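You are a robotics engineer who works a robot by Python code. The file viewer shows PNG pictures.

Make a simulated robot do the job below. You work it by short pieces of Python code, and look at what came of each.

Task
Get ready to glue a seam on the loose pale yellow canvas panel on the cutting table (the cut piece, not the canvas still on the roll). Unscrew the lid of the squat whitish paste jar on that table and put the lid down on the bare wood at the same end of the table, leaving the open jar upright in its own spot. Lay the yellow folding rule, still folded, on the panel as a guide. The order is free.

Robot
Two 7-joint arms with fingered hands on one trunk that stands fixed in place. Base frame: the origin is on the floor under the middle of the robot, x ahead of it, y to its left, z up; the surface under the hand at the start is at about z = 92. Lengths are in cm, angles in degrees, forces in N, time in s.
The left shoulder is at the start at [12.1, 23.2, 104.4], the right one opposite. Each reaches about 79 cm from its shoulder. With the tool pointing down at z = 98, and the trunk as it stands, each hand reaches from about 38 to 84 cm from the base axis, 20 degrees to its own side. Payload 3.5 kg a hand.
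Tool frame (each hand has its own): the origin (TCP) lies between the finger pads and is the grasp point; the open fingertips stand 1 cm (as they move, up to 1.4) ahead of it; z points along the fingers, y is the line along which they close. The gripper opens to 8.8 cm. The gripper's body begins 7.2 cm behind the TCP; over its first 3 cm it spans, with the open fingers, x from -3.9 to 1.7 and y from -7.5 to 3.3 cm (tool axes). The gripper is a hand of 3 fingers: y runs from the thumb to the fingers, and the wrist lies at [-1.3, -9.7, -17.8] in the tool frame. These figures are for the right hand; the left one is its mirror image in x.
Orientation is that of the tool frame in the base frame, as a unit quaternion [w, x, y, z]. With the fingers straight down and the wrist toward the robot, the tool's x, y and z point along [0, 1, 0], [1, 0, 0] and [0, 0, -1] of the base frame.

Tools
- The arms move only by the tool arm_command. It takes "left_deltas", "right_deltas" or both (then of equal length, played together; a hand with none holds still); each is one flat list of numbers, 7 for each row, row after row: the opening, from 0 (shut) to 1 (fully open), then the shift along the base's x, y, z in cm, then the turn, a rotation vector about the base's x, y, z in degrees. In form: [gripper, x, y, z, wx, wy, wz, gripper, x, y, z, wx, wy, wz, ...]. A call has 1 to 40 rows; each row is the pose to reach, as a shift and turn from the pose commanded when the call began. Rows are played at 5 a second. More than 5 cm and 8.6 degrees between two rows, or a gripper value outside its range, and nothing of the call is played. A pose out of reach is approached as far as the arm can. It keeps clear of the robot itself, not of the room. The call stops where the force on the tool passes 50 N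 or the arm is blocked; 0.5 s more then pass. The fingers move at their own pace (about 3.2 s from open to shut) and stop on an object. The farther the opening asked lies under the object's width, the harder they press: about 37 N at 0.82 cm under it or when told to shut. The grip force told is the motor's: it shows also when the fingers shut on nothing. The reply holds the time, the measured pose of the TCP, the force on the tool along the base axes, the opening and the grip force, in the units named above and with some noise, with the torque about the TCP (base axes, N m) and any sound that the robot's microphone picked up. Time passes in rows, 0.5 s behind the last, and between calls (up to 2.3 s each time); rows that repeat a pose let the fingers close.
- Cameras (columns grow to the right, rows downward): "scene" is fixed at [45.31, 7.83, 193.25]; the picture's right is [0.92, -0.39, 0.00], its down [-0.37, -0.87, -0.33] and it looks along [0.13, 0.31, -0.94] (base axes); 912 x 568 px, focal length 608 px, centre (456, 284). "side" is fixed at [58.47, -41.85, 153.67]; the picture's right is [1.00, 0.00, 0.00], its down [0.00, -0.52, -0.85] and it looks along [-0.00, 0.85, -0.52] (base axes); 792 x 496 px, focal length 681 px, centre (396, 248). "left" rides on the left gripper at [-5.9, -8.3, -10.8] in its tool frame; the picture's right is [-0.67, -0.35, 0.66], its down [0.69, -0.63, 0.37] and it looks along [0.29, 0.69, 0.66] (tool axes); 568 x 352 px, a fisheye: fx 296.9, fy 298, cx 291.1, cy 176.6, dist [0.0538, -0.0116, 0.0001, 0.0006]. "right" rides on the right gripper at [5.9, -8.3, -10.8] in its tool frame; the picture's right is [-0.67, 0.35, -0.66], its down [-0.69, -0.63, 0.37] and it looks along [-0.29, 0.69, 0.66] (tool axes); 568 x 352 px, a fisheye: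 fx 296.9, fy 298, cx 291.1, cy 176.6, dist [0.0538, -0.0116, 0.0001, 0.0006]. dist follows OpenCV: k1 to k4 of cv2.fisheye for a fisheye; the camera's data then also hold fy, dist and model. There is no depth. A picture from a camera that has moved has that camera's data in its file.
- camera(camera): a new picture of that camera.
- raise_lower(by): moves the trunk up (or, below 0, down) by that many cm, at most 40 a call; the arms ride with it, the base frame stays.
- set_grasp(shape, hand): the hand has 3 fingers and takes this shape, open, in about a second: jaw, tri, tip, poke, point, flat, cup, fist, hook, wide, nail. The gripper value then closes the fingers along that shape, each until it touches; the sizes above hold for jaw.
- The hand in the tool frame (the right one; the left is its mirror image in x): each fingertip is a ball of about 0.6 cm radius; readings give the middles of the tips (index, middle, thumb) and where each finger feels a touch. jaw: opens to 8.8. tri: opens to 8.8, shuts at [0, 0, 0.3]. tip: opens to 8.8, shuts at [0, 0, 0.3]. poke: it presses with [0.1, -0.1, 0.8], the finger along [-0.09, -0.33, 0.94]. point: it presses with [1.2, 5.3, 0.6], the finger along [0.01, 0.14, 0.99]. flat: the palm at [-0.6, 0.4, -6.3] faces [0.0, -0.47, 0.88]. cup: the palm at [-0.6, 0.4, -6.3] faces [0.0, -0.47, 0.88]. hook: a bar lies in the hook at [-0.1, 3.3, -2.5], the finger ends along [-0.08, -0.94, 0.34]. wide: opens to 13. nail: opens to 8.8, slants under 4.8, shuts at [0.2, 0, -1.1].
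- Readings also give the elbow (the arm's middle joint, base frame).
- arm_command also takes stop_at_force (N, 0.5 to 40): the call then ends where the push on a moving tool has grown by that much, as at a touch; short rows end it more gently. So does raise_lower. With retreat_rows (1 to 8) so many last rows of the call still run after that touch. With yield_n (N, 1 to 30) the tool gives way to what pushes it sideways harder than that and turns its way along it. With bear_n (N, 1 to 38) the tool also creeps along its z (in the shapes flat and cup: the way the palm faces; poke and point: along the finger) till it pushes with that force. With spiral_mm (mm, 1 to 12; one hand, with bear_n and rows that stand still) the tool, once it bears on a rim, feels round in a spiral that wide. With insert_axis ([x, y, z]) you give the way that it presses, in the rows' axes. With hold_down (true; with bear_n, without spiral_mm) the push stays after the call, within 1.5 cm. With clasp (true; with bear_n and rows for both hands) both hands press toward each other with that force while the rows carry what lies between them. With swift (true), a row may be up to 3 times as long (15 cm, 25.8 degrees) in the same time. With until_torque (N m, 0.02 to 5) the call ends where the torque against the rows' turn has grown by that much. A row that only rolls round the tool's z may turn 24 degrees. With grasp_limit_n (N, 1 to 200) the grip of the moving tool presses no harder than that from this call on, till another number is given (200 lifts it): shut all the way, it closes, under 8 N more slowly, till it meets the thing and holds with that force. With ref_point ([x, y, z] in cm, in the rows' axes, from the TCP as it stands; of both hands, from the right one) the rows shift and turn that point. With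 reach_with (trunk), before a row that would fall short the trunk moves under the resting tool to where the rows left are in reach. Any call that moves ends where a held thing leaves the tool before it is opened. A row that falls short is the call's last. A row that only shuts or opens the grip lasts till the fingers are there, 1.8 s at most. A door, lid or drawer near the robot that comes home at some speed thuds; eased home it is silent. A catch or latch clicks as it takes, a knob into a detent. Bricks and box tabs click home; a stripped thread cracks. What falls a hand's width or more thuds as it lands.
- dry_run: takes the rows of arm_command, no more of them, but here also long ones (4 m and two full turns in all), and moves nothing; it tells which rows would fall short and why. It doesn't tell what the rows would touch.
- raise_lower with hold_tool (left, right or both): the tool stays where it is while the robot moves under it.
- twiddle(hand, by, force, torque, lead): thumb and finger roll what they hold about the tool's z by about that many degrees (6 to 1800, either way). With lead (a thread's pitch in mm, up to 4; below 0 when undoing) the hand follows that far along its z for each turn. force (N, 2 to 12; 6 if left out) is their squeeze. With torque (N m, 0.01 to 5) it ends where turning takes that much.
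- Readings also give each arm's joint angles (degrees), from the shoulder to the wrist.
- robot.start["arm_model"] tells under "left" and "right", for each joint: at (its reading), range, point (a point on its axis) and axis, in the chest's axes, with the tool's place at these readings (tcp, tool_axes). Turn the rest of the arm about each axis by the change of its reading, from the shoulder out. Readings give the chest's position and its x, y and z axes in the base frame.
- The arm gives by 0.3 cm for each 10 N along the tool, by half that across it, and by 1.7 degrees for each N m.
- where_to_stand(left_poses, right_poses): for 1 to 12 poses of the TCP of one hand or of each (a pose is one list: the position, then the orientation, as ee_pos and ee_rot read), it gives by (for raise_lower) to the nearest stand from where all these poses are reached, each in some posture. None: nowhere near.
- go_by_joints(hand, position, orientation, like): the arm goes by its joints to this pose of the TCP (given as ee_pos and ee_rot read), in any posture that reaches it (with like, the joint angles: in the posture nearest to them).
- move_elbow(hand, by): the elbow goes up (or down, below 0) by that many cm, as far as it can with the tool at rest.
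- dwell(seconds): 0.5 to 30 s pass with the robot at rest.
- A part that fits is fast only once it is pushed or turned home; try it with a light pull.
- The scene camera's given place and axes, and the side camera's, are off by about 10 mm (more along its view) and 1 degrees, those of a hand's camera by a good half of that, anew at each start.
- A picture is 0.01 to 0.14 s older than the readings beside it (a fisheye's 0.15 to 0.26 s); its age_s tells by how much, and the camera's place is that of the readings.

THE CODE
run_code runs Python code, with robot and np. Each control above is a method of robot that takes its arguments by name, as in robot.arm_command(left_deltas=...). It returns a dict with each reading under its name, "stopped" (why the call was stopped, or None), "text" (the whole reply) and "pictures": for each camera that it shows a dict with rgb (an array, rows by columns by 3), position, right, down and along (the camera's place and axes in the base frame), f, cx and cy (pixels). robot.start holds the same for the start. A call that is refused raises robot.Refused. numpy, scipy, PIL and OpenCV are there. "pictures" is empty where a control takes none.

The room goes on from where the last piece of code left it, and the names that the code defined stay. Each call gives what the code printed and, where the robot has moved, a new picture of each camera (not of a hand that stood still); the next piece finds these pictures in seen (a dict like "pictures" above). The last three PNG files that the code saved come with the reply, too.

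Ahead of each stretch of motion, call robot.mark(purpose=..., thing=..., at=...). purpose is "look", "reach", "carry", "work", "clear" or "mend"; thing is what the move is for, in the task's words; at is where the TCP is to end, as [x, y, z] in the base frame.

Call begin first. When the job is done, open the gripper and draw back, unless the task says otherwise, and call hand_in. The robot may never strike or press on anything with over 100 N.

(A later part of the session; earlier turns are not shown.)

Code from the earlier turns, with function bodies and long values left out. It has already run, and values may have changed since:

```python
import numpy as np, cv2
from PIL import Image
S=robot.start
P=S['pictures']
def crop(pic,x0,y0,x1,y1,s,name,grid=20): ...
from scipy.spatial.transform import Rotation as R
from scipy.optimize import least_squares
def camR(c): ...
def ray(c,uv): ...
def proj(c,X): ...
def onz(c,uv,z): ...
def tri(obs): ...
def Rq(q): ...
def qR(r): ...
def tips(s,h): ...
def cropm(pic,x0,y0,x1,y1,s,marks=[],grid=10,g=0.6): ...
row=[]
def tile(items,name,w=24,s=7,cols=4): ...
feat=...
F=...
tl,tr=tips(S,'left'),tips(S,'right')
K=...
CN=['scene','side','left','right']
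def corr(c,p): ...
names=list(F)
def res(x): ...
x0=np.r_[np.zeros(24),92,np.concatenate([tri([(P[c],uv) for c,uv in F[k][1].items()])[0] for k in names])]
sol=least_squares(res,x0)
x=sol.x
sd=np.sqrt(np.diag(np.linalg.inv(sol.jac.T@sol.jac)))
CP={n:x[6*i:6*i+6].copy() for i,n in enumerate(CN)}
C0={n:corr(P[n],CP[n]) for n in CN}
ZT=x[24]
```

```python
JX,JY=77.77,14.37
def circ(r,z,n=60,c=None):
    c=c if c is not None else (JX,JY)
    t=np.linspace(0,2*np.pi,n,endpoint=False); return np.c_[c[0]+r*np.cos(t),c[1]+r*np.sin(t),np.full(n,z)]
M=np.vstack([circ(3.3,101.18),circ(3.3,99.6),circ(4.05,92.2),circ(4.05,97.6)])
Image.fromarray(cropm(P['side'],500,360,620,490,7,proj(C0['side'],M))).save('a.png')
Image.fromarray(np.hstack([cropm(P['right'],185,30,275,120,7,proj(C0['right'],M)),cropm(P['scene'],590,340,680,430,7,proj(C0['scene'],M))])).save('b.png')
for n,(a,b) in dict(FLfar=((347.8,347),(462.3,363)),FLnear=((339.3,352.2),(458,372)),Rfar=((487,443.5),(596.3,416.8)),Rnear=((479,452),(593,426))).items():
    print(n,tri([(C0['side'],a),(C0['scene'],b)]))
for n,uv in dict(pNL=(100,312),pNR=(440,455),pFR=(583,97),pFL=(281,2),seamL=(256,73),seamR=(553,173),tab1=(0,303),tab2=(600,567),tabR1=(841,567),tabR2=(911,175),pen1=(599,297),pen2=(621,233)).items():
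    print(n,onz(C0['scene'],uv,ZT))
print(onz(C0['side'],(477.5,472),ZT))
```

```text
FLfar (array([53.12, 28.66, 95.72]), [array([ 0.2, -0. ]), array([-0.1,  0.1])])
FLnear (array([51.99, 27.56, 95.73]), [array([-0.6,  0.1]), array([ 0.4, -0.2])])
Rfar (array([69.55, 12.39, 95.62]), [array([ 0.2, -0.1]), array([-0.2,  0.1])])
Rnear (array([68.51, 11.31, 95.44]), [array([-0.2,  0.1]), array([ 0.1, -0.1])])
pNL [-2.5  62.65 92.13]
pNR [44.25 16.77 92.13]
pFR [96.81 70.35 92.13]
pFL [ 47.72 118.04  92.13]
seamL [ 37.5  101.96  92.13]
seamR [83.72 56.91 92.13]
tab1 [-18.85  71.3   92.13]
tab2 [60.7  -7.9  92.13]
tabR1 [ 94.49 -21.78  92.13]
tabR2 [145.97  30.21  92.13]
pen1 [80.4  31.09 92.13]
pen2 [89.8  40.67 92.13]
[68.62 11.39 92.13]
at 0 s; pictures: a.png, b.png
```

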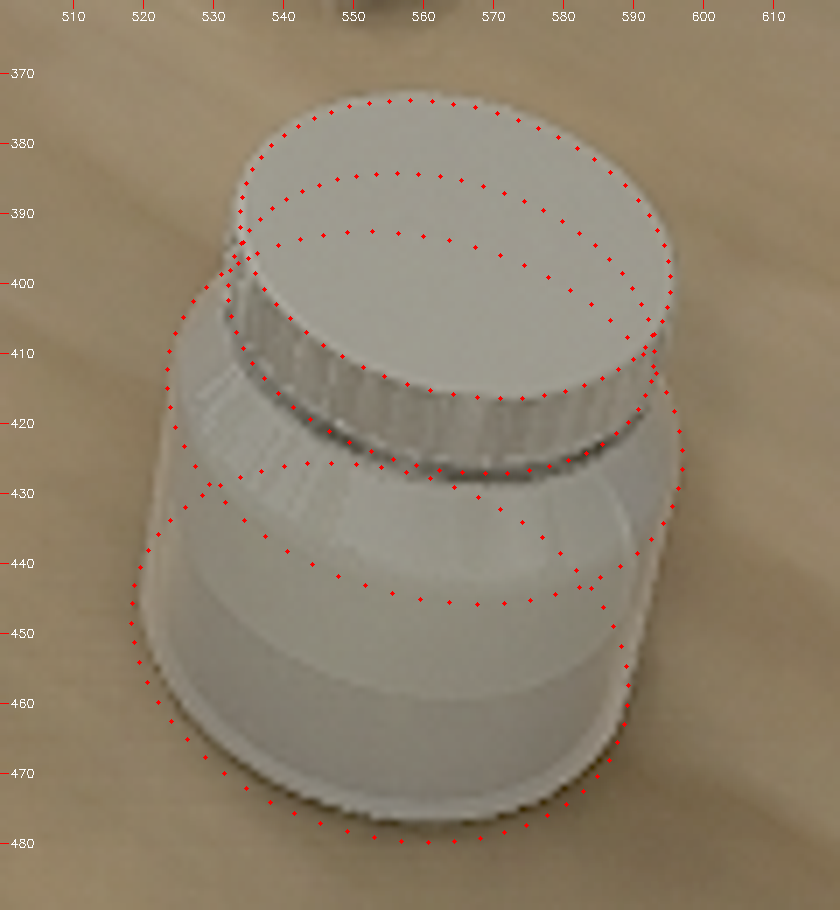

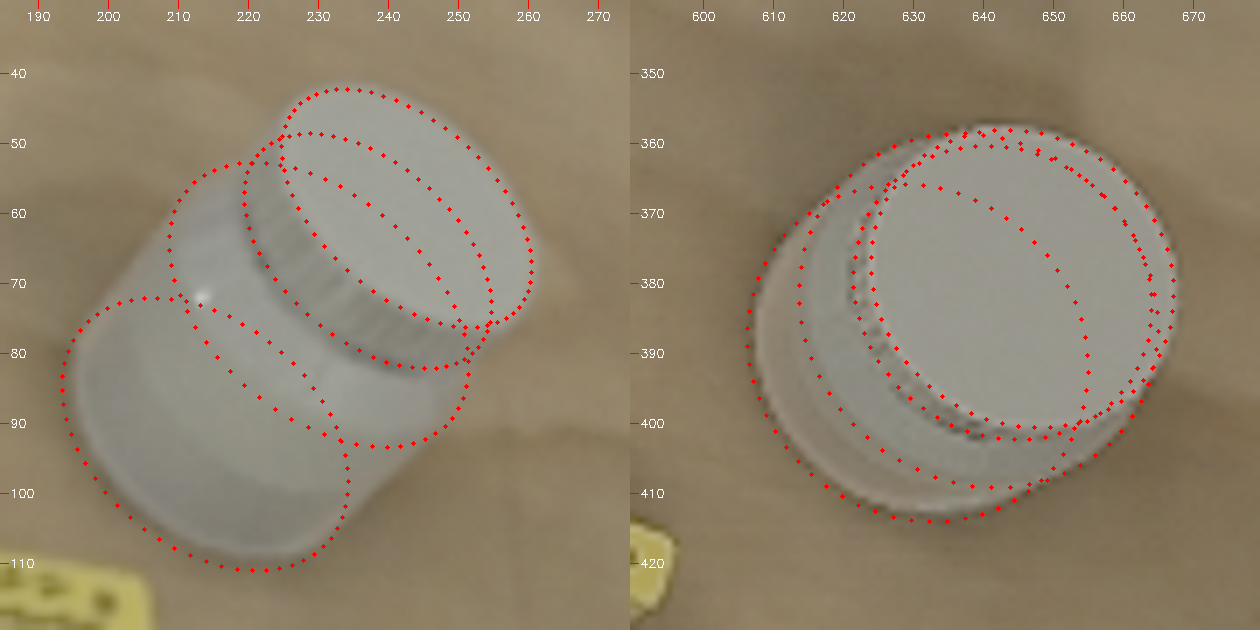

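```python
AM=S['arm_model']
def chest(s):
    M=np.array(s['chest axes']).T; U,_,Vt=np.linalg.svd(M); return np.array(s['chest position']),U@Vt
def fk(h,q,ch):
    m=AM[h]; Rc=np.eye(3); t=np.zeros(3); pts=[]
    for i in range(7):
        p=np.array(m['point'][i]); a=np.array(m['axis'][i]); a=a/np.linalg.norm(a)
        pts.append(Rc@p+t)
        Ri=cv2.Rodrigues(a*np.radians(q[i]-m['at'][i]))[0]
        t=t+Rc@(p-Ri@p); Rc=Rc@Ri
    tcp=Rc@np.array(m['tcp'])+t; T=Rc@np.array(m['tool_axes']).T
    return ch[0]+ch[1]@tcp, ch[1]@T, ch[0]+np.array(pts)@ch[1].T
ch=chest(S)
for h in ['left','right']:
    p,T,pts_=fk(h,S[h+'_joint angles'],ch); print(p,T,pts_,np.linalg.norm(pts_[3]-pts_[1]),np.linalg.norm(pts_[5]-pts_[3]))
def ori(h,az,tilt):
    # az: heading of tool z, tilt: below horizontal; thumb toward the robot's middle, camera on top
    a,t=np.radians(az),np.radians(tilt)
    z=np.array([np.cos(a)*np.cos(t),np.sin(a)*np.cos(t),-np.sin(t)])
    y=np.array([-np.sin(a),np.cos(a),0])*(1 if h=='left' else -1)
    return R.from_matrix(np.c_[np.cross(y,z),y,z])
def pose(p,r): return [float(v) for v in p]+qR(r)
for tilt in [90,70,60,50]:
    o=[]
    for az in range(-180,40,15):
        w=robot.where_to_stand(left_poses=[pose((JX,JY,100.6),ori('left',az,tilt))])
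        o.append((az,w.get('by',w['text'])))
    print(tilt,o)
print(w)
```

```text
[ 42.49  37.78 121.89] [[-0.  1.  0.]
 [ 1.  0. -0.]
 [-0.  0. -1.]] [[  9.6   17.37 102.32]
 [ 12.11  23.25 104.46]
 [ 14.27  31.59 107.22]
 [ 20.54  49.91 116.01]
 [ 24.99  48.17 124.32]
 [ 32.74  39.04 139.63]
 [ 36.06  39.04 135.26]] 30.25218169886789 28.72421633051161
[ 46.14   4.05 118.43] [[ 0.  1.  0.]
 [ 1. -0.  0.]
 [ 0.  0. -1.]] [[  9.6  -17.23 102.32]
 [ 11.31 -22.83 105.66]
 [ 16.41 -24.12 113.01]
 [ 28.78 -24.3  130.32]
 [ 32.31 -16.07 133.78]
 [ 36.43   2.77 136.19]
 [ 39.75   2.77 131.81]] 30.25066601876051 28.73575839470669
90 [(-180, None), (-165, None), (-150, None), (-135, None), (-120, None), (-105, None), (-90, None), (-75, None), (-60, None), (-45, None), (-30, None), (-15, None), (0, None), (15, None), (30, None)]
70 [(-180, None), (-165, None), (-150, None), (-135, None), (-120, None), (-105, None), (-90, None), (-75, -10.0), (-60, 0.0), (-45, -10.0), (-30, None), (-15, None), (0, None), (15, None), (30, None)]
60 [(-180, None), (-165, None), (-150, None), (-135, None), (-120, None), (-105, None), (-90, None), (-75, -10.0), (-60, -10.0), (-45, -10.0), (-30, -10.0), (-15, None), (0, None), (15, None), (30, None)]
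50 [(-180, None), (-165, None), (-150, None), (-135, None), (-120, None), (-105, None), (-90, -10.0), (-75, -10.0), (-60, -10.0), (-45, -10.0), (-30, -10.0), (-15, -10.0), (0, -10.0), (15, None), (30, None)]
{'stopped': None, 'text': 'by: None', 'by': None, 'pictures': {}}
at 0 s; pictures: scene, side
```

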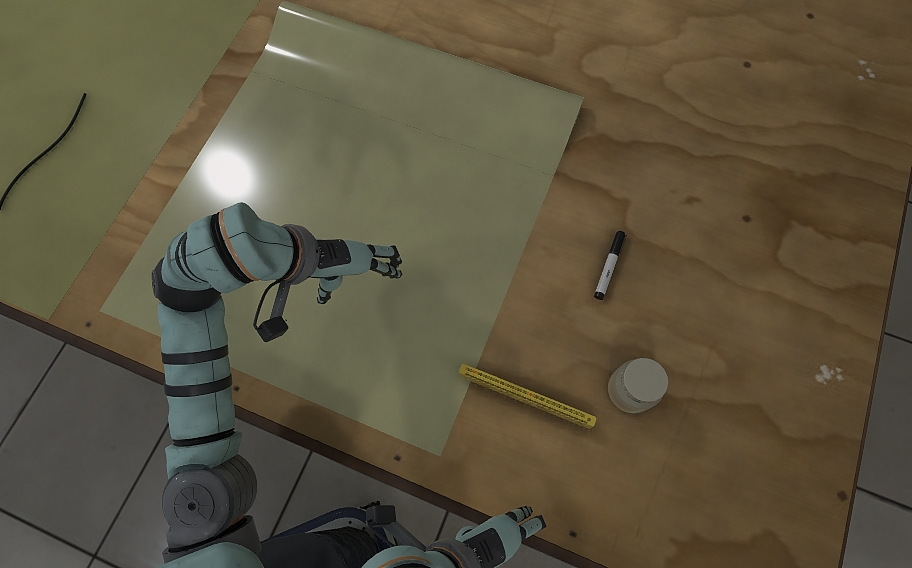

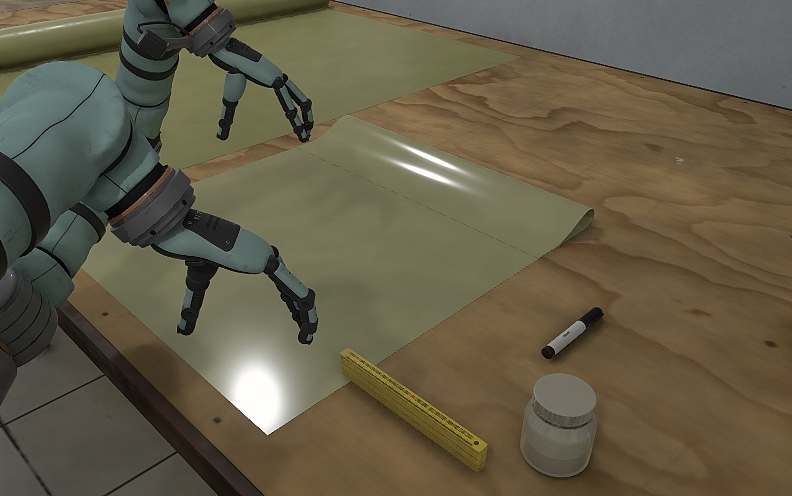

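```python
CMD={h:(np.array(S[h+'_ee_pos']),Rq(S[h+'_ee_rot'])) for h in ['left','right']}
def row(h,g,p,r):
    p0,r0=CMD[h]; return [float(g)]+[float(v) for v in np.array(p)-p0]+[float(v) for v in np.degrees((r*r0.inv()).as_rotvec())]
def dry(h,L):
    d=robot.dry_run(**{h+'_deltas':sum([row(h,1,p,r) for p,r in L],[])}); return d
for tilt in [90,60,45,30]:
    L=[((JX-5,JY+3,108),ori('left',-50,tilt))]+[((JX,JY,100.6),ori('left',az,tilt)) for az in range(-110,30,10)]
    d=dry('left',L); print(tilt,d['text'],'\n')
print(d.keys())
for tilt in [30,15]:
    L=[((JX-12,JY-12,104),ori('right',50,tilt))]+[((JX,JY,95.2),ori('right',az,tilt)) for az in range(30,100,10)]
    d=dry('right',L); print(tilt,d['text'],'\n')
    print([(az,robot.where_to_stand(right_poses=[pose((JX,JY,95.2),ori('right',az,tilt))])['by']) for az in range(30,100,10)])
```

```text
90 left hand would fall short: row 7, 8, 9, 10, 11, 12, 13, 14, 15 (row 7: the arm is stretched; short by 0.3 cm and 5.0 degrees; no clear posture reaches the last pose from here; with reach_with the robot looks for a place from which the rows are in reach)
left fingertips at the last pose, as now bent (base frame): [[76.4, 19.1, 100.6], [75.1, 18.7, 100.5], [79.4, 9.6, 100.7]] 

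60 left hand would fall short: row 2, 3, 14, 15 (row 2: the arm is stretched; short by 1.2 cm and 8.0 degrees; no clear posture reaches the last pose from here; it does with the tool turned by [-10.0, -26.0, -11.0] degrees about the base axes; with reach_with the robot looks for a place from which the rows are in reach)
left fingertips at the last pose, as now bent (base frame): [[76.5, 19.1, 100.9], [75.4, 18.8, 100.1], [79.4, 9.6, 100.7]] 

45 left hand would fall short: row 2, 3, 15 (row 2: the arm is stretched; short by 1.3 cm and 8.0 degrees; no clear posture reaches the last pose from here; it does with the tool turned by [-20.0, -7.0, -21.0] degrees about the base axes; with reach_with the robot looks for a place from which the rows are in reach)
left fingertips at the last pose, as now bent (base frame): [[76.4, 19.1, 101.0], [75.5, 18.8, 99.9], [79.4, 9.6, 100.7]] 

30 left hand would fall short: row 2, 3 (row 2: the arm is stretched; short by 1.5 cm and 10.0 degrees; another posture of the arm reaches the last pose; with reach_with the robot looks for a place from which the rows are in reach)
left fingertips at the last pose, as now bent (base frame): [[76.4, 19.0, 101.1], [75.8, 18.9, 99.8], [79.4, 9.6, 100.7]] 

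dict_keys(['stopped', 'text', 'left hand would fall short', 'left fingertips at the last pose, as now bent (base frame)', 'pictures'])
30 right hand would fall short: row 2, 3, 8 (row 2: the arm would meet the robot's body; short by 2.4 cm and 3.0 degrees; the last pose is in reach with the trunk moved by -5.0 cm; with reach_with the robot looks for a place from which the rows are in reach)
right fingertips at the last pose, as now bent (base frame): [[82.4, 14.6, 95.7], [82.5, 14.0, 94.4], [72.5, 14.2, 95.3]] 

[(30, None), (40, -10.0), (50, -10.0), (60, -10.0), (70, -10.0), (80, -10.0), (90, None)]
15 right hand would fall short: row 1, 2, 6, 7, 8 (row 1: joint 5 at its end (1 is at the shoulder); short by 2.0 cm and 7.0 degrees; the last pose is in reach with the trunk moved by -10.0 cm; with reach_with the robot looks for a place from which the rows are in reach)
right fingertips at the last pose, as now bent (base frame): [[82.4, 14.5, 95.8], [82.5, 14.2, 94.4], [72.5, 14.3, 95.3]] 

[(30, -10.0), (40, -10.0), (50, -10.0), (60, -10.0), (70, -10.0), (80, -10.0), (90, -10.0)]
at 0 s; pictures: scene, side
```

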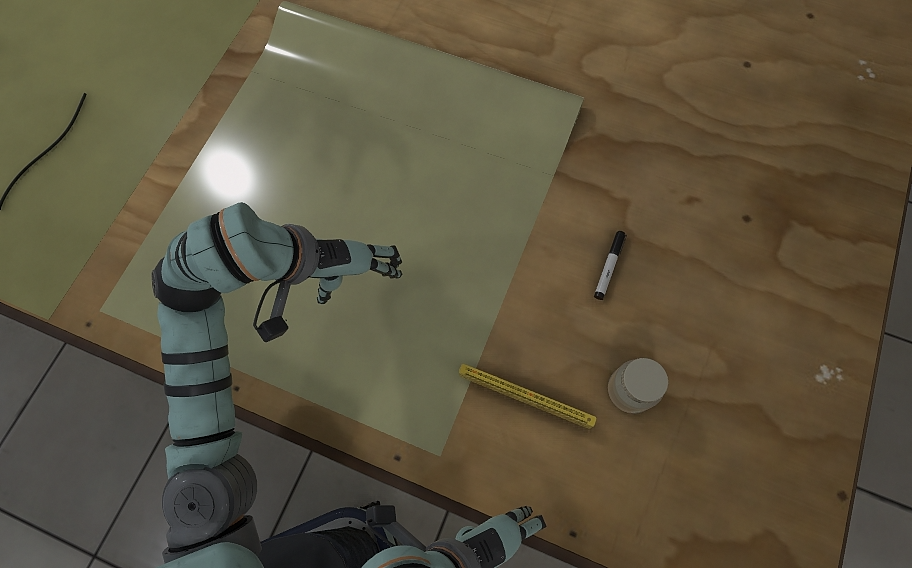

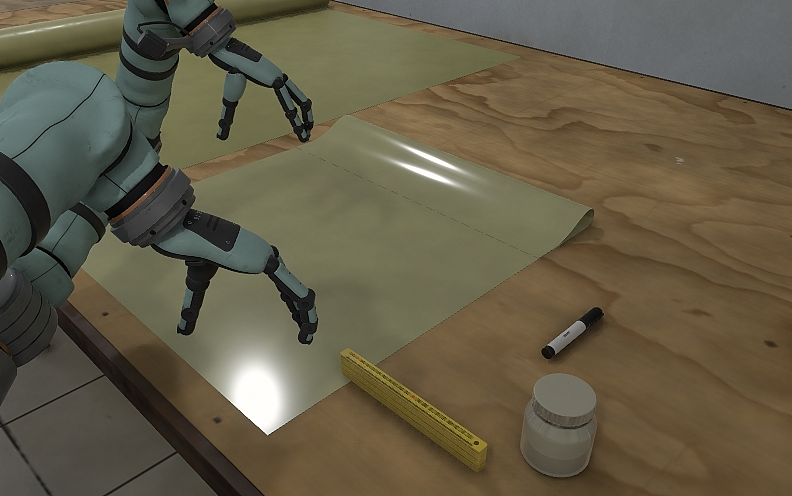

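```python
def handspheres(h,w):
    a=np.array([0,.602,.798]); W=np.array([-1.3,-9.7,-17.8]); L=[]
    def cap(p,q,r0,r1,n,tag):
        for t in np.linspace(0,1,n): L.append((np.array(p)*(1-t)+np.array(q)*t,r0+(r1-r0)*t,tag))
    cap(W,W+3.5*a,4.8,4.2,3,'wrist')
    b=np.cross(a,[1,0,0])
    for t in np.linspace(0,2*np.pi,12,endpoint=False): L.append((W+6.6*a+2.7*(np.cos(t)*b+np.sin(t)*np.array([1,0,0])),1.3,'flange'))
    cap((-.3,-3.5,-10),(.2,1.5,-7),2.0,1.4,4,'palm'); cap((-2,-3.5,-10),(-1.3,1.5,-7),2.0,1.4,4,'palm')
    cap((0,-3.3,-7.3),(0,-w/2-.6,.1),1.4,.65,7,'thumb')
    cap((1,2.5,-6),(.5,w/2+.6,.2),.9,.65,7,'index')
    cap((-1.2,2.5,-6),(-1.2,w/2+.8,-3),.9,.8,4,'mid');cap((-1.2,w/2+.8,-3),(-.9,w/2+.6,.3),.8,.65,4,'mid')
    L.append((np.array([6.2,-9.0,-11.5]),2.2,'cam')); cap((2,-6.5,-13),(5.5,-8.7,-12.3),.9,.9,4,'mount')
    X=np.array([l[0] for l in L]); 
    if h=='left': X[:,0]*=-1
    return X,np.array([l[1] for l in L]),[l[2] for l in L]
def hw(h,p,r,w):
    X,rad,t=handspheres(h,w); return np.array(p)+r.apply(X),rad,t
def draw(pic,c,sph,name,s=2):
    a=cv2.resize(pic['rgb'],None,fx=s,fy=s,interpolation=cv2.INTER_CUBIC); a=(255*(a/255.)**.65).astype(np.uint8)
    for X,rad,_ in sph:
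        uv=proj(c,X); d=(X-c['position'])@c['along']
        for u,rr,dd in zip(uv,rad,d): cv2.circle(a,(int(u[0]*s),int(u[1]*s)),int(rr*c['f']/dd*s),(255,0,0),1)
    Image.fromarray(a).save(name)
sp=[hw(h,*CMD[h],8.8) for h in ['left','right']]
draw(P['side'],C0['side'],sp,'a.png'); draw(P['scene'],C0['scene'],sp,'b.png')
```

```text
at 0 s; pictures: a.png, b.png
```

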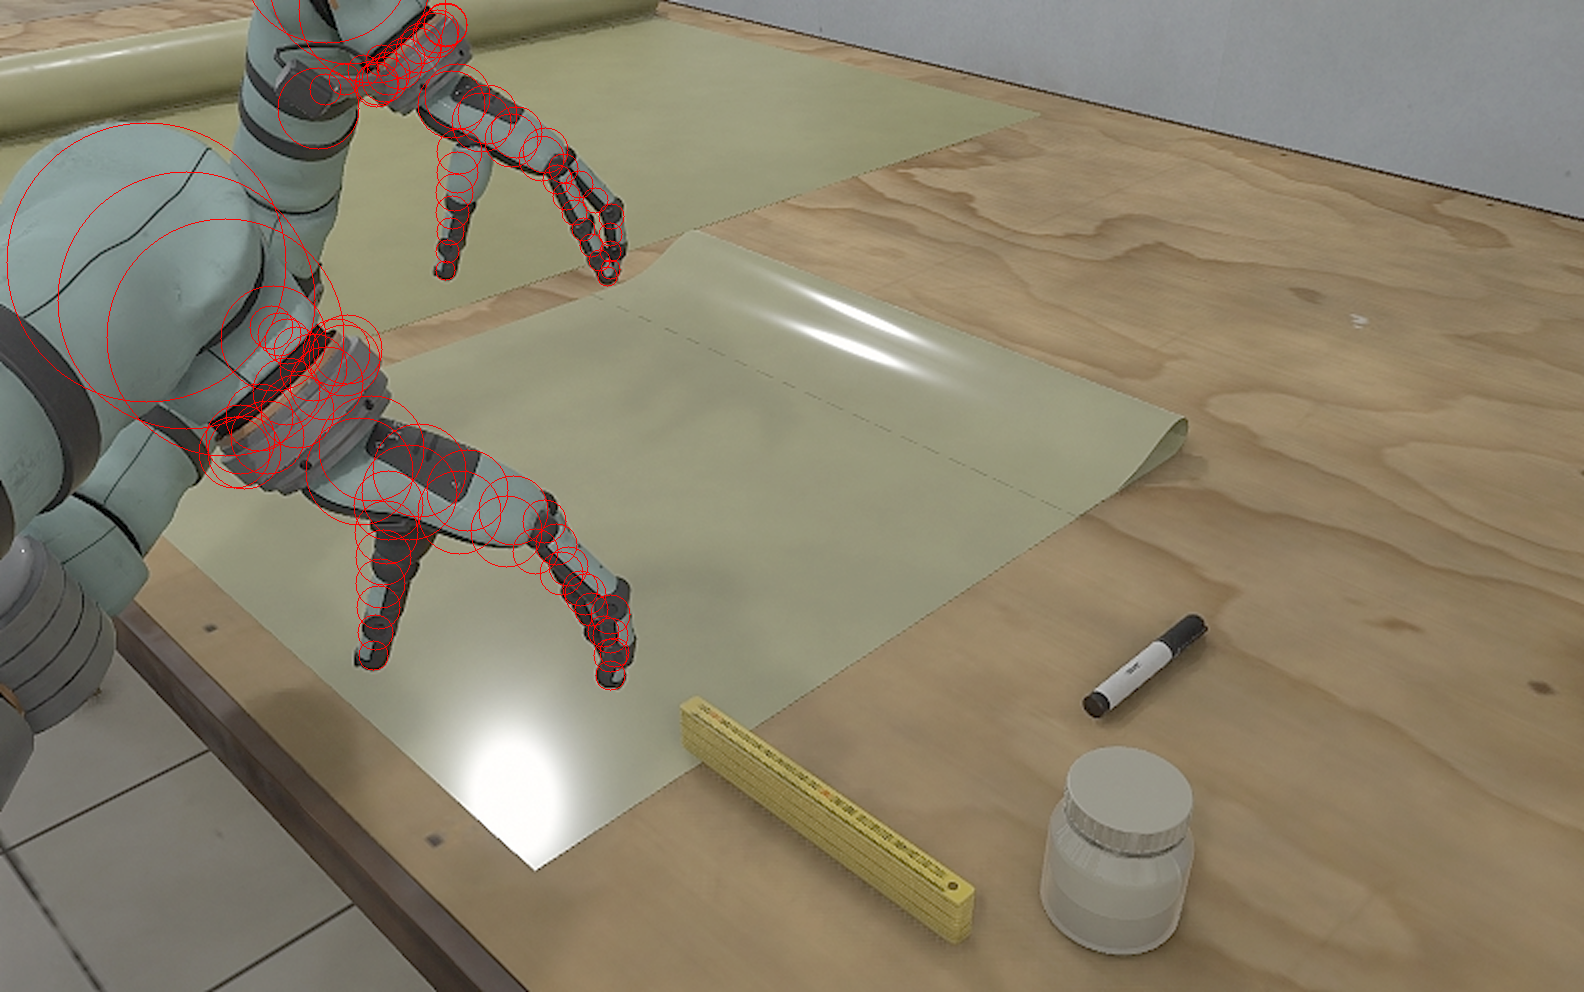

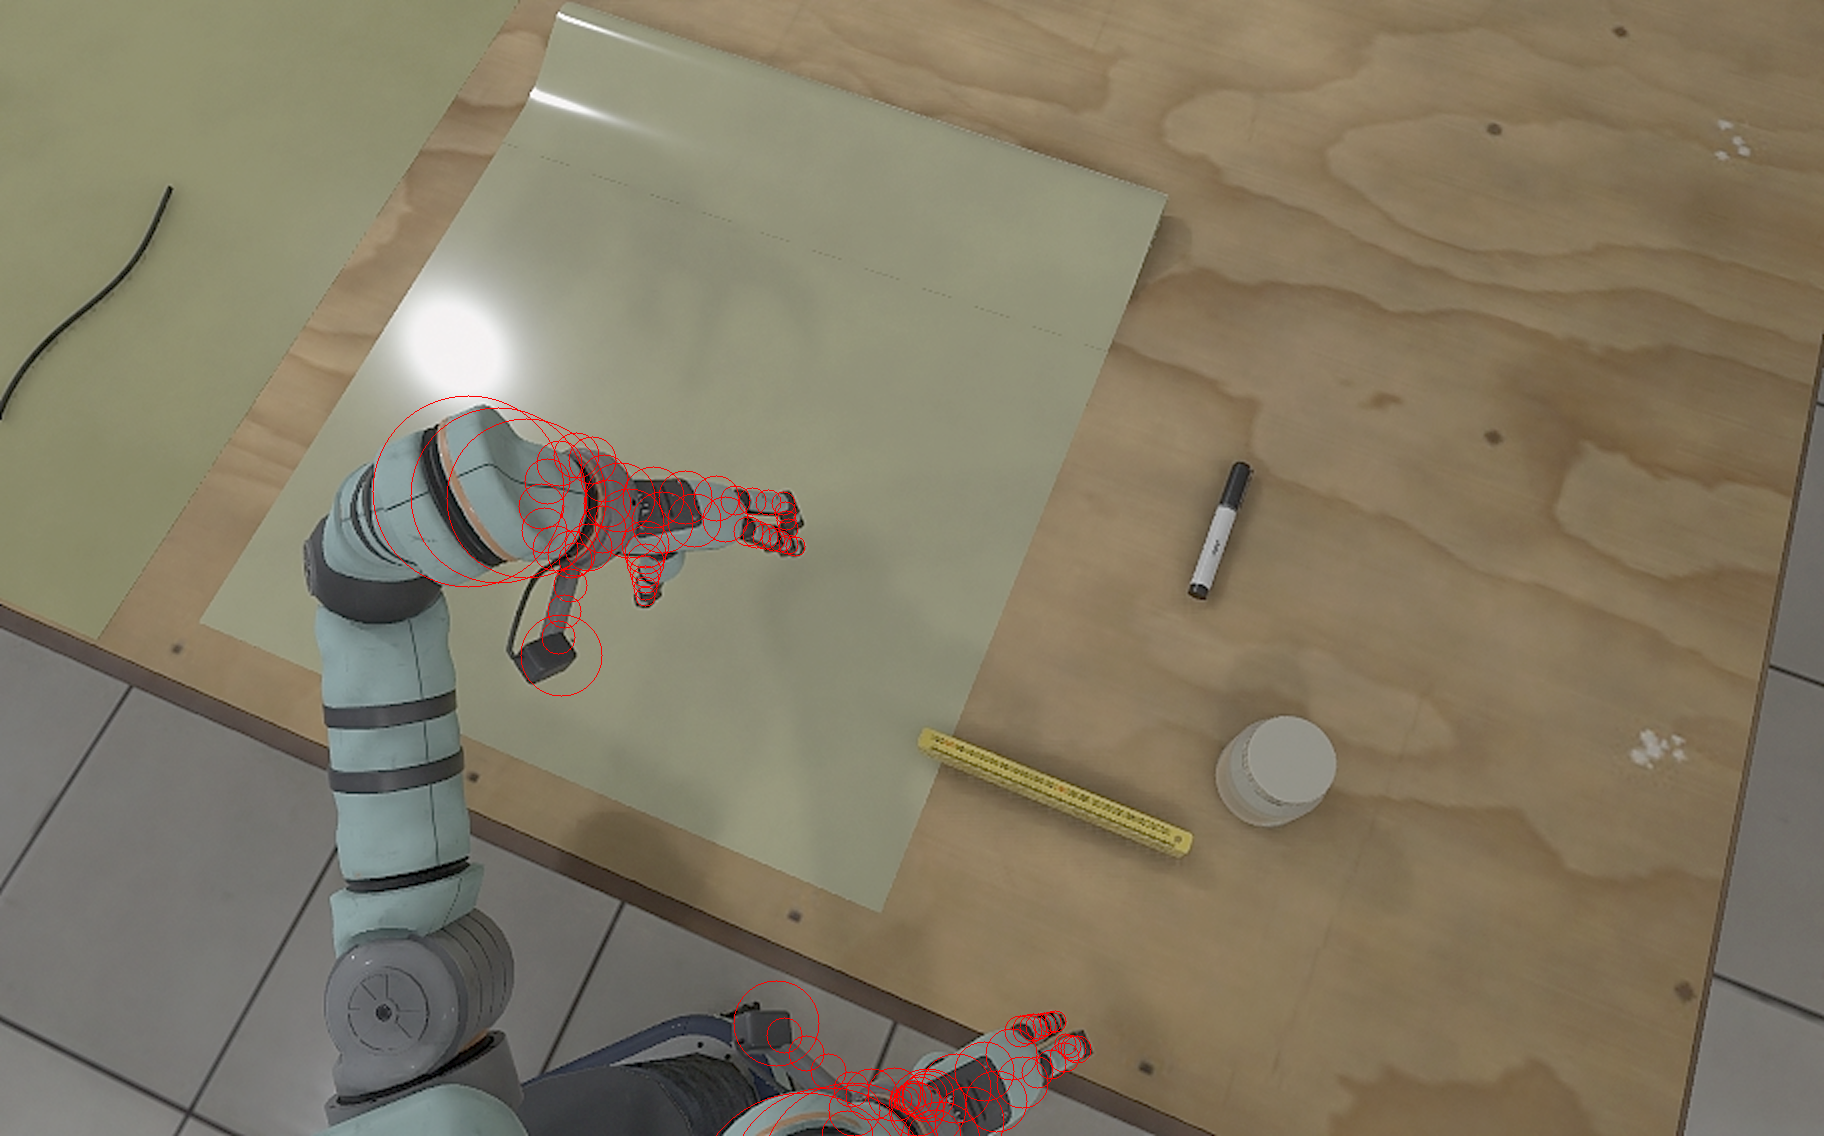

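```python
from scipy.spatial.transform import Slerp
def ikstep(h,q,p,r,ch,it=12):
    q=np.array(q,float); rg=np.array(AM[h]['range'])
    for _ in range(it):
        p0,T0,_p=fk(h,q,ch)
        e=np.r_[p-p0,20*(r*R.from_matrix(T0).inv()).as_rotvec()]
        if np.linalg.norm(e)<.02: break
        J=np.zeros((6,7))
        for i in range(7):
            q2=q.copy();q2[i]+=.1;p1,T1,_p=fk(h,q2,ch)
            J[:,i]=np.r_[p1-p0,20*(R.from_matrix(T1)*R.from_matrix(T0).inv()).as_rotvec()]/.1
        for k in range(2):
            dq=J.T@np.linalg.solve(J@J.T+1e-4*np.eye(6),e)
            bad=((q+dq)>rg[:,1])&(q>=rg[:,1]-.01)|((q+dq)<rg[:,0])&(q<=rg[:,0]+.01)
            if not bad.any(): break
            J[:,bad]=0
        dq*=min(1,8/np.abs(dq).max())
        q=np.clip(q+dq,rg[:,0],rg[:,1])
    return q,np.linalg.norm(e)
def bez(Pts,t):
    Pts=[np.array(p,float) for p in Pts]
    while len(Pts)>1: Pts=[a*(1-t)+b*t for a,b in zip(Pts[:-1],Pts[1:])]
    return Pts[0]
def ease(t): return .35*t+.65*(3*t*t-2*t**3)
def path(ctrl,r0,r1,g0,g1,vmax=4.,wmax=7.5,rend=.85,rstart=0.,n=None):
    sl=Slerp([0,1],R.concatenate([r0,r1]))
    for N in ([n] if n else range(2,41)):
        L=[]
        for i in range(N+1):
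            t=i/N; u=np.clip((t-rstart)/(rend-rstart),0,1)
            L.append((g0+(g1-g0)*min(1,t/.7),bez(ctrl,ease(t)),sl(min(1,.7*u+.3*(3*u*u-2*u**3)))))
        if n or all(np.linalg.norm(a[1]-b[1])<vmax and np.degrees((a[2]*b[2].inv()).magnitude())<wmax for a,b in zip(L[:-1],L[1:])): break
    return L[1:]
def gap(A,B):
    D=np.linalg.norm(A[0][:,None]-B[0][None],axis=2)-A[1][:,None]-B[1][None]
    i,j=np.unravel_index(D.argmin(),D.shape); return round(float(D[i,j]),1),A[2][i],B[2][j]
def sim(h,L,q,other=None,every=2):
    for i,(g,p,r) in enumerate(L):
        q,e=ikstep(h,q,p,r,ch)
        if i%every==0 or i==len(L)-1:
            A=hw(h,p,r,8.8*g)
            print(i,p,'err %.1f'%e,q.round(0),'elbow',fk(h,q,ch)[2][3].round(0),'low %.1f'%(A[0][:,2]-A[1]).min(),gap(A,other) if other else '')
    return q
def rows(h,L): return sum([row(h,*l) for l in L],[])
RC=np.array([60.8,20.0,94.5]); rR=ori('left',-44.6,76)
L1=path([CMD['left'][0],(52,31,114),(60.8,20,108),RC],CMD['left'][1],rR,1,.55)
q=sim('left',L1,S['left_joint angles'],sp[1])
RP=np.array([57,64,94.6])
L2=path([RC,RC+[0,0,10],RP+[0,0,10],RP],rR,rR,0,0)
q=sim('left',L2,q,sp[1])
print(robot.dry_run(left_deltas=rows('left',L1+L2[::2]))['text'])
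for rt,raz,rz in [(30,78,95.3),(22,70,95.5),(15,62,96)]:
    B=hw('right',(JX,JY,rz),ori('right',raz,rt),8); print('right',rt,raz,'low',(B[0][:,2]-B[1]).min())
    for lt in [50,60,70]:
        print('  ',lt,[(az,)+gap(hw('left',(JX,JY,100.7),ori('left',az,lt),8.4),B) for az in (-90,-45,-30,-15,0)])
```

```text
0 [ 43.9   37.05 120.69] err 0.0 [ 114.   97.  -36.   97.  154. -144.   92.] elbow [ 21.  50. 116.] low 119.8 (16.1, 'cam', 'cam')
2 [ 47.41  34.1  117.81] err 0.0 [ 110.   93.  -37.  102.  143. -137.  100.] elbow [ 23.  49. 115.] low 116.9 (12.2, 'cam', 'cam')
4 [ 51.95  29.8  113.82] err 0.0 [ 108.   85.  -42.  105.  132. -133.  114.] elbow [ 27.  48. 114.] low 112.9 (9.8, 'cam', 'cam')
6 [ 56.24  25.28 108.97] err 0.0 [ 106.   76.  -48.  106.  122. -131.  128.] elbow [ 31.  45. 113.] low 108.0 (8.9, 'wrist', 'cam')
8 [ 59.23  21.89 103.5 ] err 0.0 [ 104.   69.  -54.  106.  113. -129.  142.] elbow [ 34.  43. 111.] low 102.4 (6.3, 'cam', 'index')
10 [60.57 20.29 98.16] err 0.0 [ 101.   65.  -59.  106.  107. -127.  152.] elbow [ 36.  42. 109.] low 97.0 (7.5, 'wrist', 'index')
12 [60.8 20.  94.5] err 0.0 [  96.   64.  -59.  108.  101. -124.  153.] elbow [ 36.  42. 107.] low 93.3 (8.5, 'wrist', 'index')
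0 [60.8  20.05 95.08] err 0.0 [  97.   64.  -59.  108.  102. -124.  153.] elbow [ 36.  42. 107.] low 93.9 (8.3, 'wrist', 'index')
2 [60.73 20.81 96.73] err 0.0 [  98.   66.  -58.  107.  104. -125.  151.] elbow [ 36.  42. 108.] low 95.6 (8.4, 'wrist', 'index')
4 [60.52 23.2  98.64] err 0.0 [  98.   69.  -56.  107.  106. -125.  148.] elbow [ 34.  43. 108.] low 97.5 (9.9, 'cam', 'index')
6 [ 60.13  27.73 100.39] err 0.0 [  96.   76.  -52.  107.  106. -122.  140.] elbow [ 32.  46. 109.] low 99.2 (12.9, 'cam', 'index')
8 [ 59.57  34.26 101.6 ] err 0.0 [  90.   84.  -46.  105.  105. -115.  127.] elbow [ 28.  49. 109.] low 100.4 (18.7, 'cam', 'index')
10 [ 58.9   42.   102.05] err 0.0 [  82.   93.  -41.  100.  103. -104.  110.] elbow [ 24.  51. 109.] low 100.9 (25.2, 'wrist', 'cam')
12 [ 58.23  49.74 101.64] err 0.0 [ 74. 100. -39.  91. 103. -92.  93.] elbow [ 20.  52. 110.] low 100.5 (32.2, 'wrist', 'cam')
14 [ 57.67  56.27 100.45] err 0.0 [ 69. 102. -39.  82. 105. -82.  79.] elbow [ 19.  52. 110.] low 99.3 (38.5, 'wrist', 'cam')
16 [57.28 60.8  98.73] err 0.0 [ 65. 102. -40.  74. 107. -75.  68.] elbow [ 19.  52. 110.] low 97.6 (43.1, 'wrist', 'cam')
18 [57.07 63.19 96.82] err 0.0 [ 62. 102. -40.  70. 108. -71.  62.] elbow [ 19.  52. 110.] low 95.7 (45.9, 'wrist', 'cam')
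20 [57.   63.95 95.18] err 0.0 [ 60. 102. -41.  69. 108. -67.  60.] elbow [ 19.  52. 109.] low 94.0 (47.1, 'wrist', 'cam')
21 [57.  64.  94.6] err 0.0 [ 59. 102. -41.  69. 108. -66.  60.] elbow [ 19.  52. 109.] low 93.4 (47.3, 'wrist', 'cam')
every row is in reach
left fingertips at the last pose, as now bent (base frame): [[60.7, 67.0, 95.3], [59.8, 68.0, 94.9], [53.4, 60.3, 95.3]]
right 30 78 low 93.720577136594
   50 [(-90, 2.5, 'thumb', 'thumb'), (-45, 0.8, 'thumb', 'thumb'), (-30, -0.7, 'flange', 'cam'), (-15, -2.2, 'flange', 'cam'), (0, -1.7, 'flange', 'cam')]
   60 [(-90, 2.5, 'thumb', 'thumb'), (-45, 0.8, 'thumb', 'thumb'), (-30, -0.1, 'flange', 'cam'), (-15, -0.8, 'flange', 'cam'), (0, -0.2, 'flange', 'cam')]
   70 [(-90, 2.5, 'thumb', 'thumb'), (-45, 0.8, 'thumb', 'thumb'), (-30, 0.7, 'flange', 'cam'), (-15, 0.2, 'thumb', 'palm'), (0, 0.1, 'thumb', 'palm')]
right 22 70 low 93.90315255286511
   50 [(-90, 2.5, 'thumb', 'thumb'), (-45, 1.5, 'thumb', 'thumb'), (-30, -0.2, 'flange', 'cam'), (-15, -1.5, 'flange', 'cam'), (0, -1.1, 'flange', 'cam')]
   60 [(-90, 2.5, 'thumb', 'thumb'), (-45, 1.5, 'thumb', 'thumb'), (-30, 0.6, 'flange', 'cam'), (-15, 0.1, 'flange', 'cam'), (0, 0.7, 'thumb', 'index')]
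   70 [(-90, 2.5, 'thumb', 'thumb'), (-45, 1.5, 'thumb', 'thumb'), (-30, 1.2, 'thumb', 'palm'), (-15, 1.0, 'thumb', 'palm'), (0, 0.7, 'thumb', 'index')]
right 15 62 low 94.08012755092264
   50 [(-90, 2.2, 'thumb', 'thumb'), (-45, 1.9, 'thumb', 'palm'), (-30, -0.1, 'flange', 'cam'), (-15, -1.0, 'flange', 'cam'), (0, -0.1, 'flange', 'cam')]
   60 [(-90, 2.2, 'thumb', 'thumb'), (-45, 1.9, 'thumb', 'palm'), (-30, 1.2, 'flange', 'cam'), (-15, 1.0, 'flange', 'cam'), (0, 0.9, 'thumb', 'index')]
   70 [(-90, 2.2, 'thumb', 'thumb'), (-45, 1.9, 'thumb', 'palm'), (-30, 1.6, 'thumb', 'palm'), (-15, 1.1, 'thumb', 'index'), (0, 0.9, 'thumb', 'index')]
at 0 s; pictures: scene, side
```

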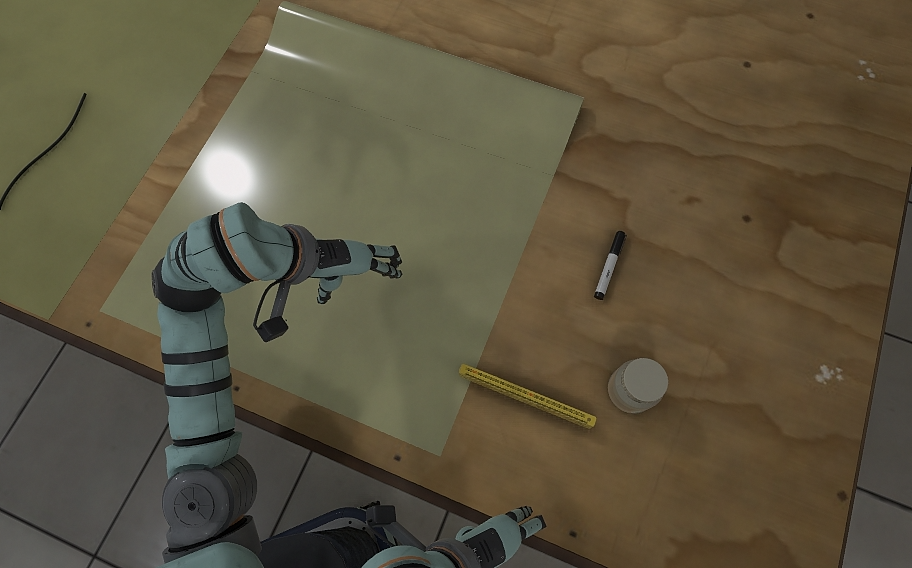

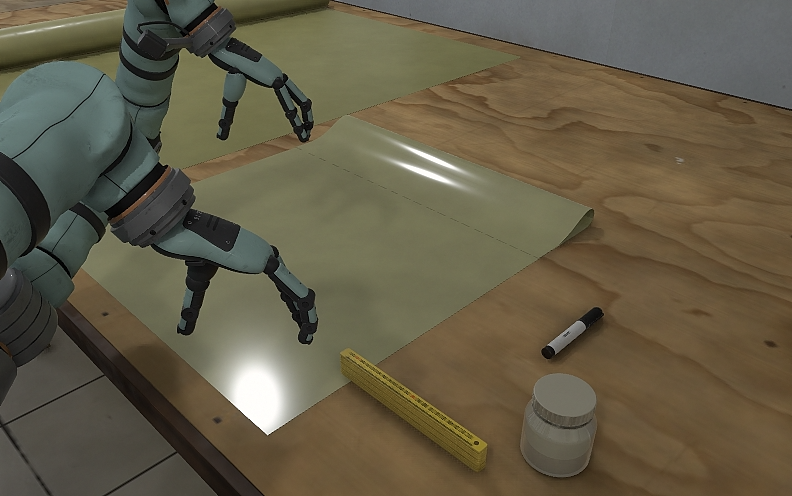

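```python
LAST=S
def go(left=None,right=None,show=True,**kw):
    global LAST
    a={}
    if left: a['left_deltas']=rows('left',left)
    if right: a['right_deltas']=rows('right',right)
    o=robot.arm_command(**a,**kw); LAST=o
    for h,L in (('left',left),('right',right)):
        if L:
            CMD[h]=(np.array(L[-1][1],float),L[-1][2]) if not o['stopped'] else (np.array(o[h+'_ee_pos']),Rq(o[h+'_ee_rot']))
    if show: print('STOP',o['stopped']); print(o['text'])
    return o
robot.mark(purpose='reach',thing='yellow folding rule',at=RC.tolist())
o=go(left=L1)
print(CMD['left'][0],qR(CMD['left'][1]))
```

```text
STOP None
clock: 3.1
left_ee_pos: [60.85, 19.94, 94.52]
left_ee_rot: [0.112, 0.378, 0.918, -0.045]
left_wrist_force: [-0.4, 0.3, -0.3]
left_wrist_torque: [0.01, 0.03, 0.01]
left_width: 4.98
left_gripper_force: 0.1
left_shape: jaw
left_fingertips: [[-0.45, 3.17, 0.47], [0.92, 3.05, 0.33], [-0.06, -3.05, 0.29]]
left_joint angles: [99.5, 65.6, -63.5, 109.0, 101.5, -121.2, 153.1]
left_elbow: [35.88, 41.76, 108.01]
right_ee_pos: [46.64, 4.25, 118.1]
right_ee_rot: [0.0, 0.707, 0.707, -0.002]
right_wrist_force: [0.7, 1.6, 0.1]
right_wrist_torque: [-0.01, 0.01, 0.02]
right_width: 8.78
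right_gripper_force: 0.3
right_shape: jaw
right_fingertips: [[0.54, 4.92, 0.16], [-0.91, 4.95, 0.27], [-0.03, -5.05, 0.06]]
right_joint angles: [160.6, 41.5, -90.3, 85.1, -105.9, 107.3, -138.3]
right_elbow: [28.69, -23.93, 130.19]
left joints allow a turn about the tool's z of: [170.0, -20.0]
trunk travel left (down, up): [-12.0, 33.4]
chest position: [6.12, 0.08, 103.24]
chest axes: [[0.956, -0.0003, -0.2933], [0.0, 1.0, -0.0009], [0.2933, 0.0008, 0.956]]
[60.8 20.  94.5] [0.11275470089173667, 0.3766277508571096, 0.9183133454449595, -0.04624407301283875]
at 3 s; pictures: scene, left, side
```

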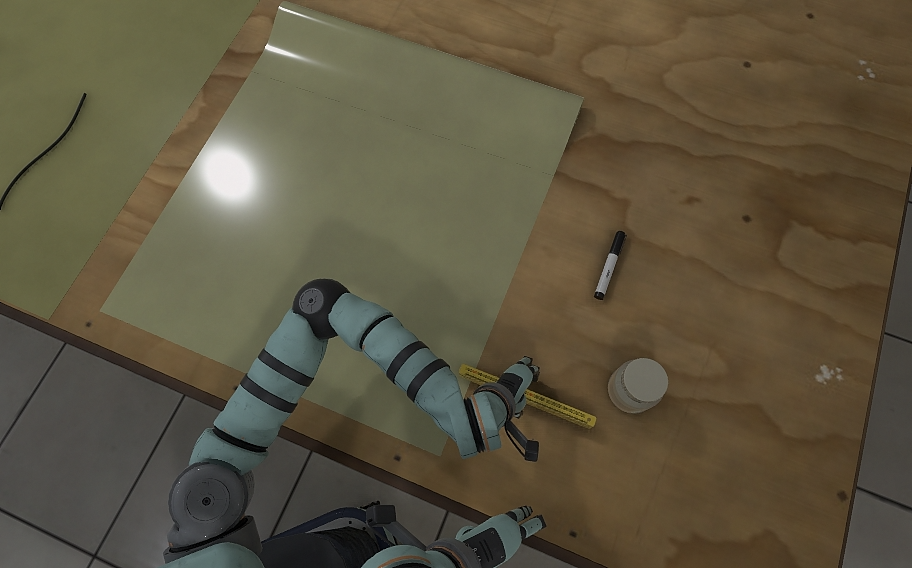

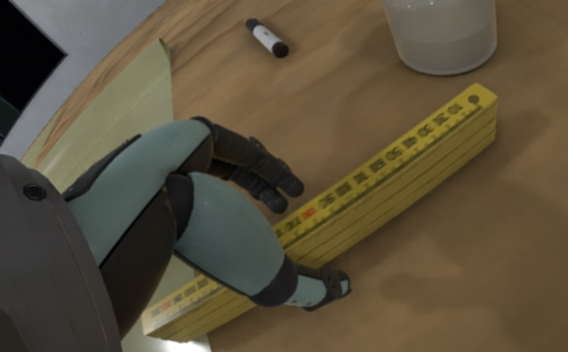

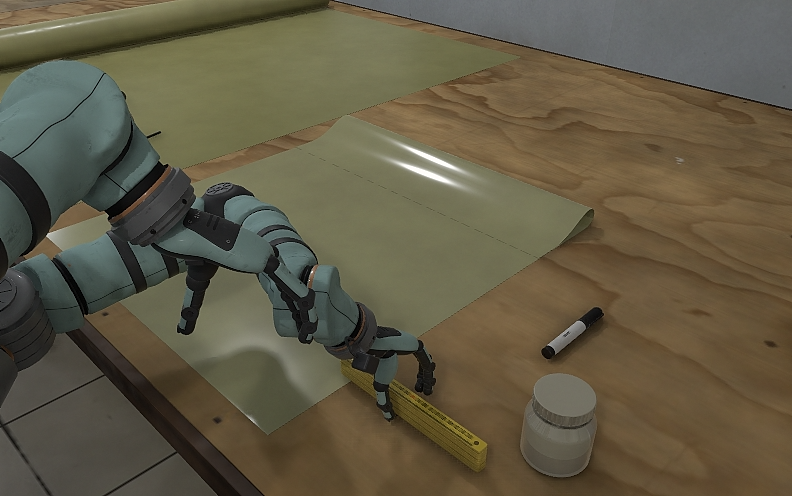

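```python
V1={k:dict(v) for k,v in seen.items()}; S1=LAST
cl=corr(seen['left'],CP['left'])
M=np.array([[53.12,28.66,95.65],[51.99,27.56,95.65],[69.55,12.39,95.6],[68.45,11.28,95.6],[68.31,12.55,95.59],[61.37,19.73,95.66],[80.03,31,92.99]])
M=np.vstack([M,tips(LAST,'left'),circ(3.9,92.3,30)])
Image.fromarray(cropm(seen['left'],240,0,520,320,4,proj(cl,M),grid=20)).save('a.png')
Image.fromarray(cropm(seen['side'],350,320,470,440,8,proj(C0['side'],tips(LAST,'left')))).save('b.png')
```

```text
at 3 s; pictures: a.png, b.png
```

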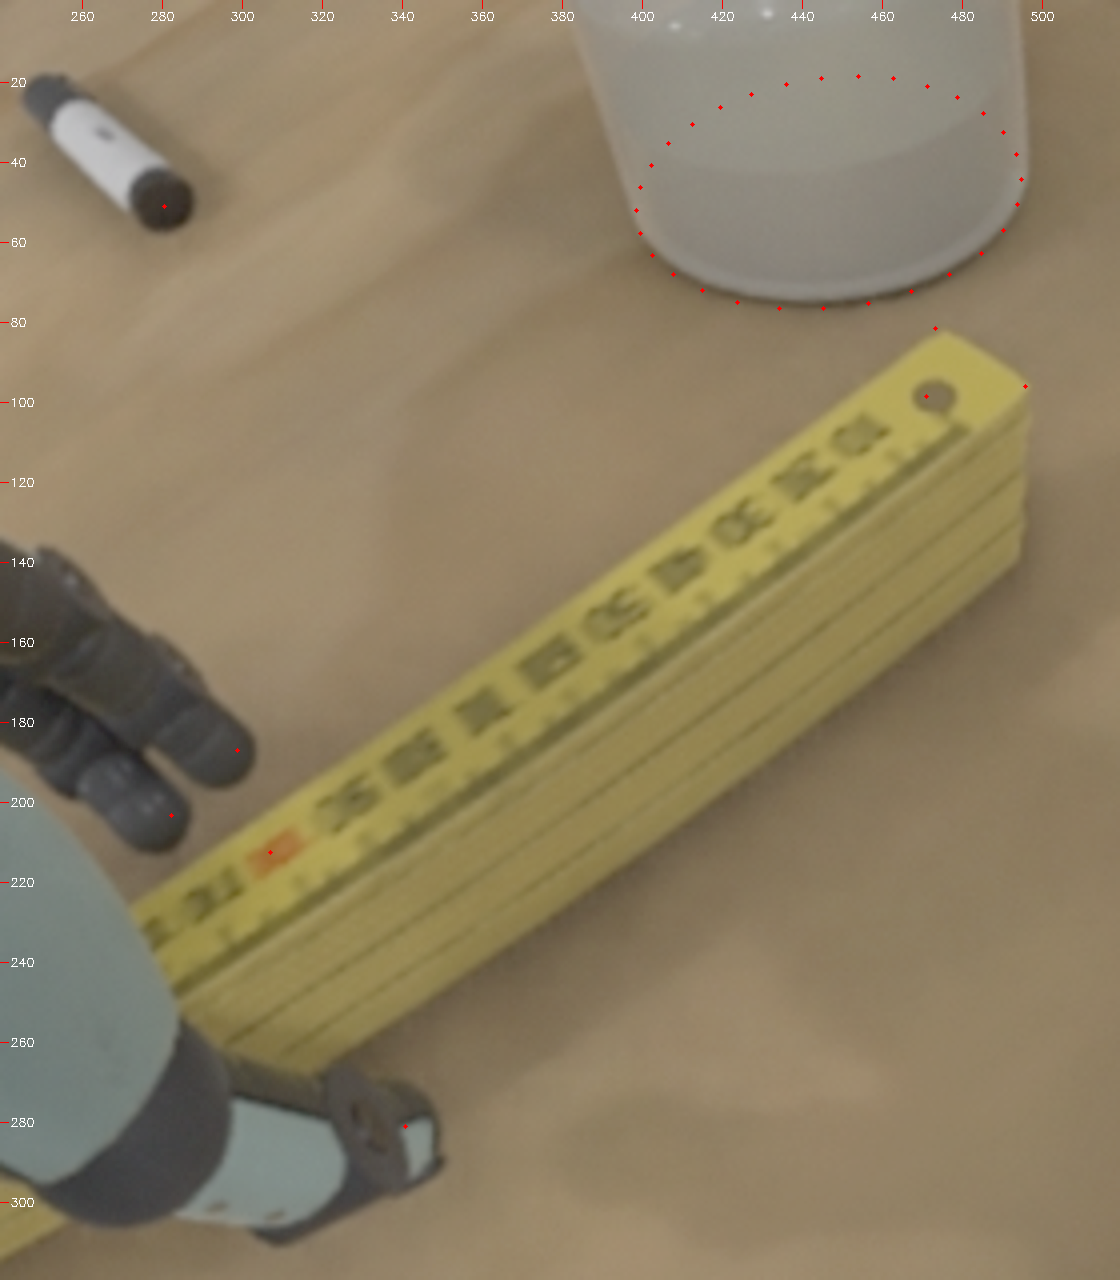

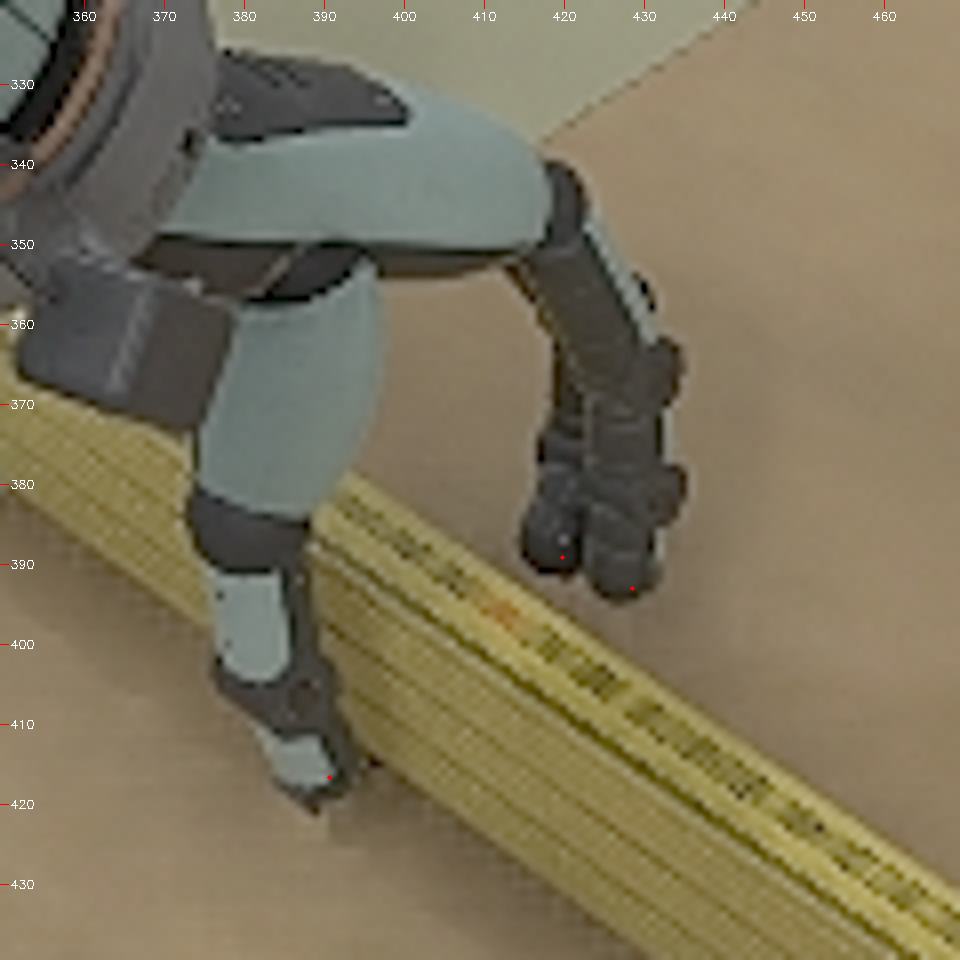

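```python
o=go(left=[(0.05,RC,rR)],grasp_limit_n=20)
```

```text
STOP None
clock: 5.3
left_ee_pos: [60.6, 20.0, 94.65]
left_ee_rot: [0.113, 0.377, 0.918, -0.045]
left_wrist_force: [0.4, 0.3, 0.8]
left_mean force: [-0.05, -0.01, 0.14]
left_wrist_torque: [0.02, 0.02, 0.04]
left_width: 0.9
left_gripper_force: 20.2
left_shape: jaw
left_fingertips: [[-0.59, 0.89, 0.27], [1.03, 0.97, 0.31], [0.11, -1.36, 0.14]]
left_touch: [[-0.54, 0.62, 0.34], [1.02, 0.73, 0.33], [-0.03, -1.03, 0.17]]
left_joint angles: [99.8, 65.6, -63.6, 109.1, 102.0, -121.5, 153.4]
left_elbow: [35.53, 41.84, 108.26]
right_ee_pos: [46.65, 4.26, 118.09]
right_ee_rot: [0.0, 0.707, 0.707, -0.002]
right_wrist_force: [-0.5, 0.3, -0.1]
right_mean force: [0.28, -0.12, -0.16]
right_wrist_torque: [0.0, 0.0, -0.04]
right_width: 8.78
right_gripper_force: 0.0
right_shape: jaw
right_fingertips: [[0.54, 4.92, 0.16], [-0.91, 4.95, 0.27], [-0.03, -5.05, 0.06]]
right_joint angles: [160.6, 41.5, -90.3, 85.1, -105.9, 107.3, -138.3]
right_elbow: [28.69, -23.93, 130.19]
left joints allow a turn about the tool's z of: [170.0, -20.0]
trunk travel left (down, up): [-12.0, 33.4]
chest position: [6.14, 0.09, 103.23]
chest axes: [[0.956, -0.0003, -0.2935], [0.0, 1.0, -0.0009], [0.2935, 0.0009, 0.956]]
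at 5 s; pictures: scene, left, side
```

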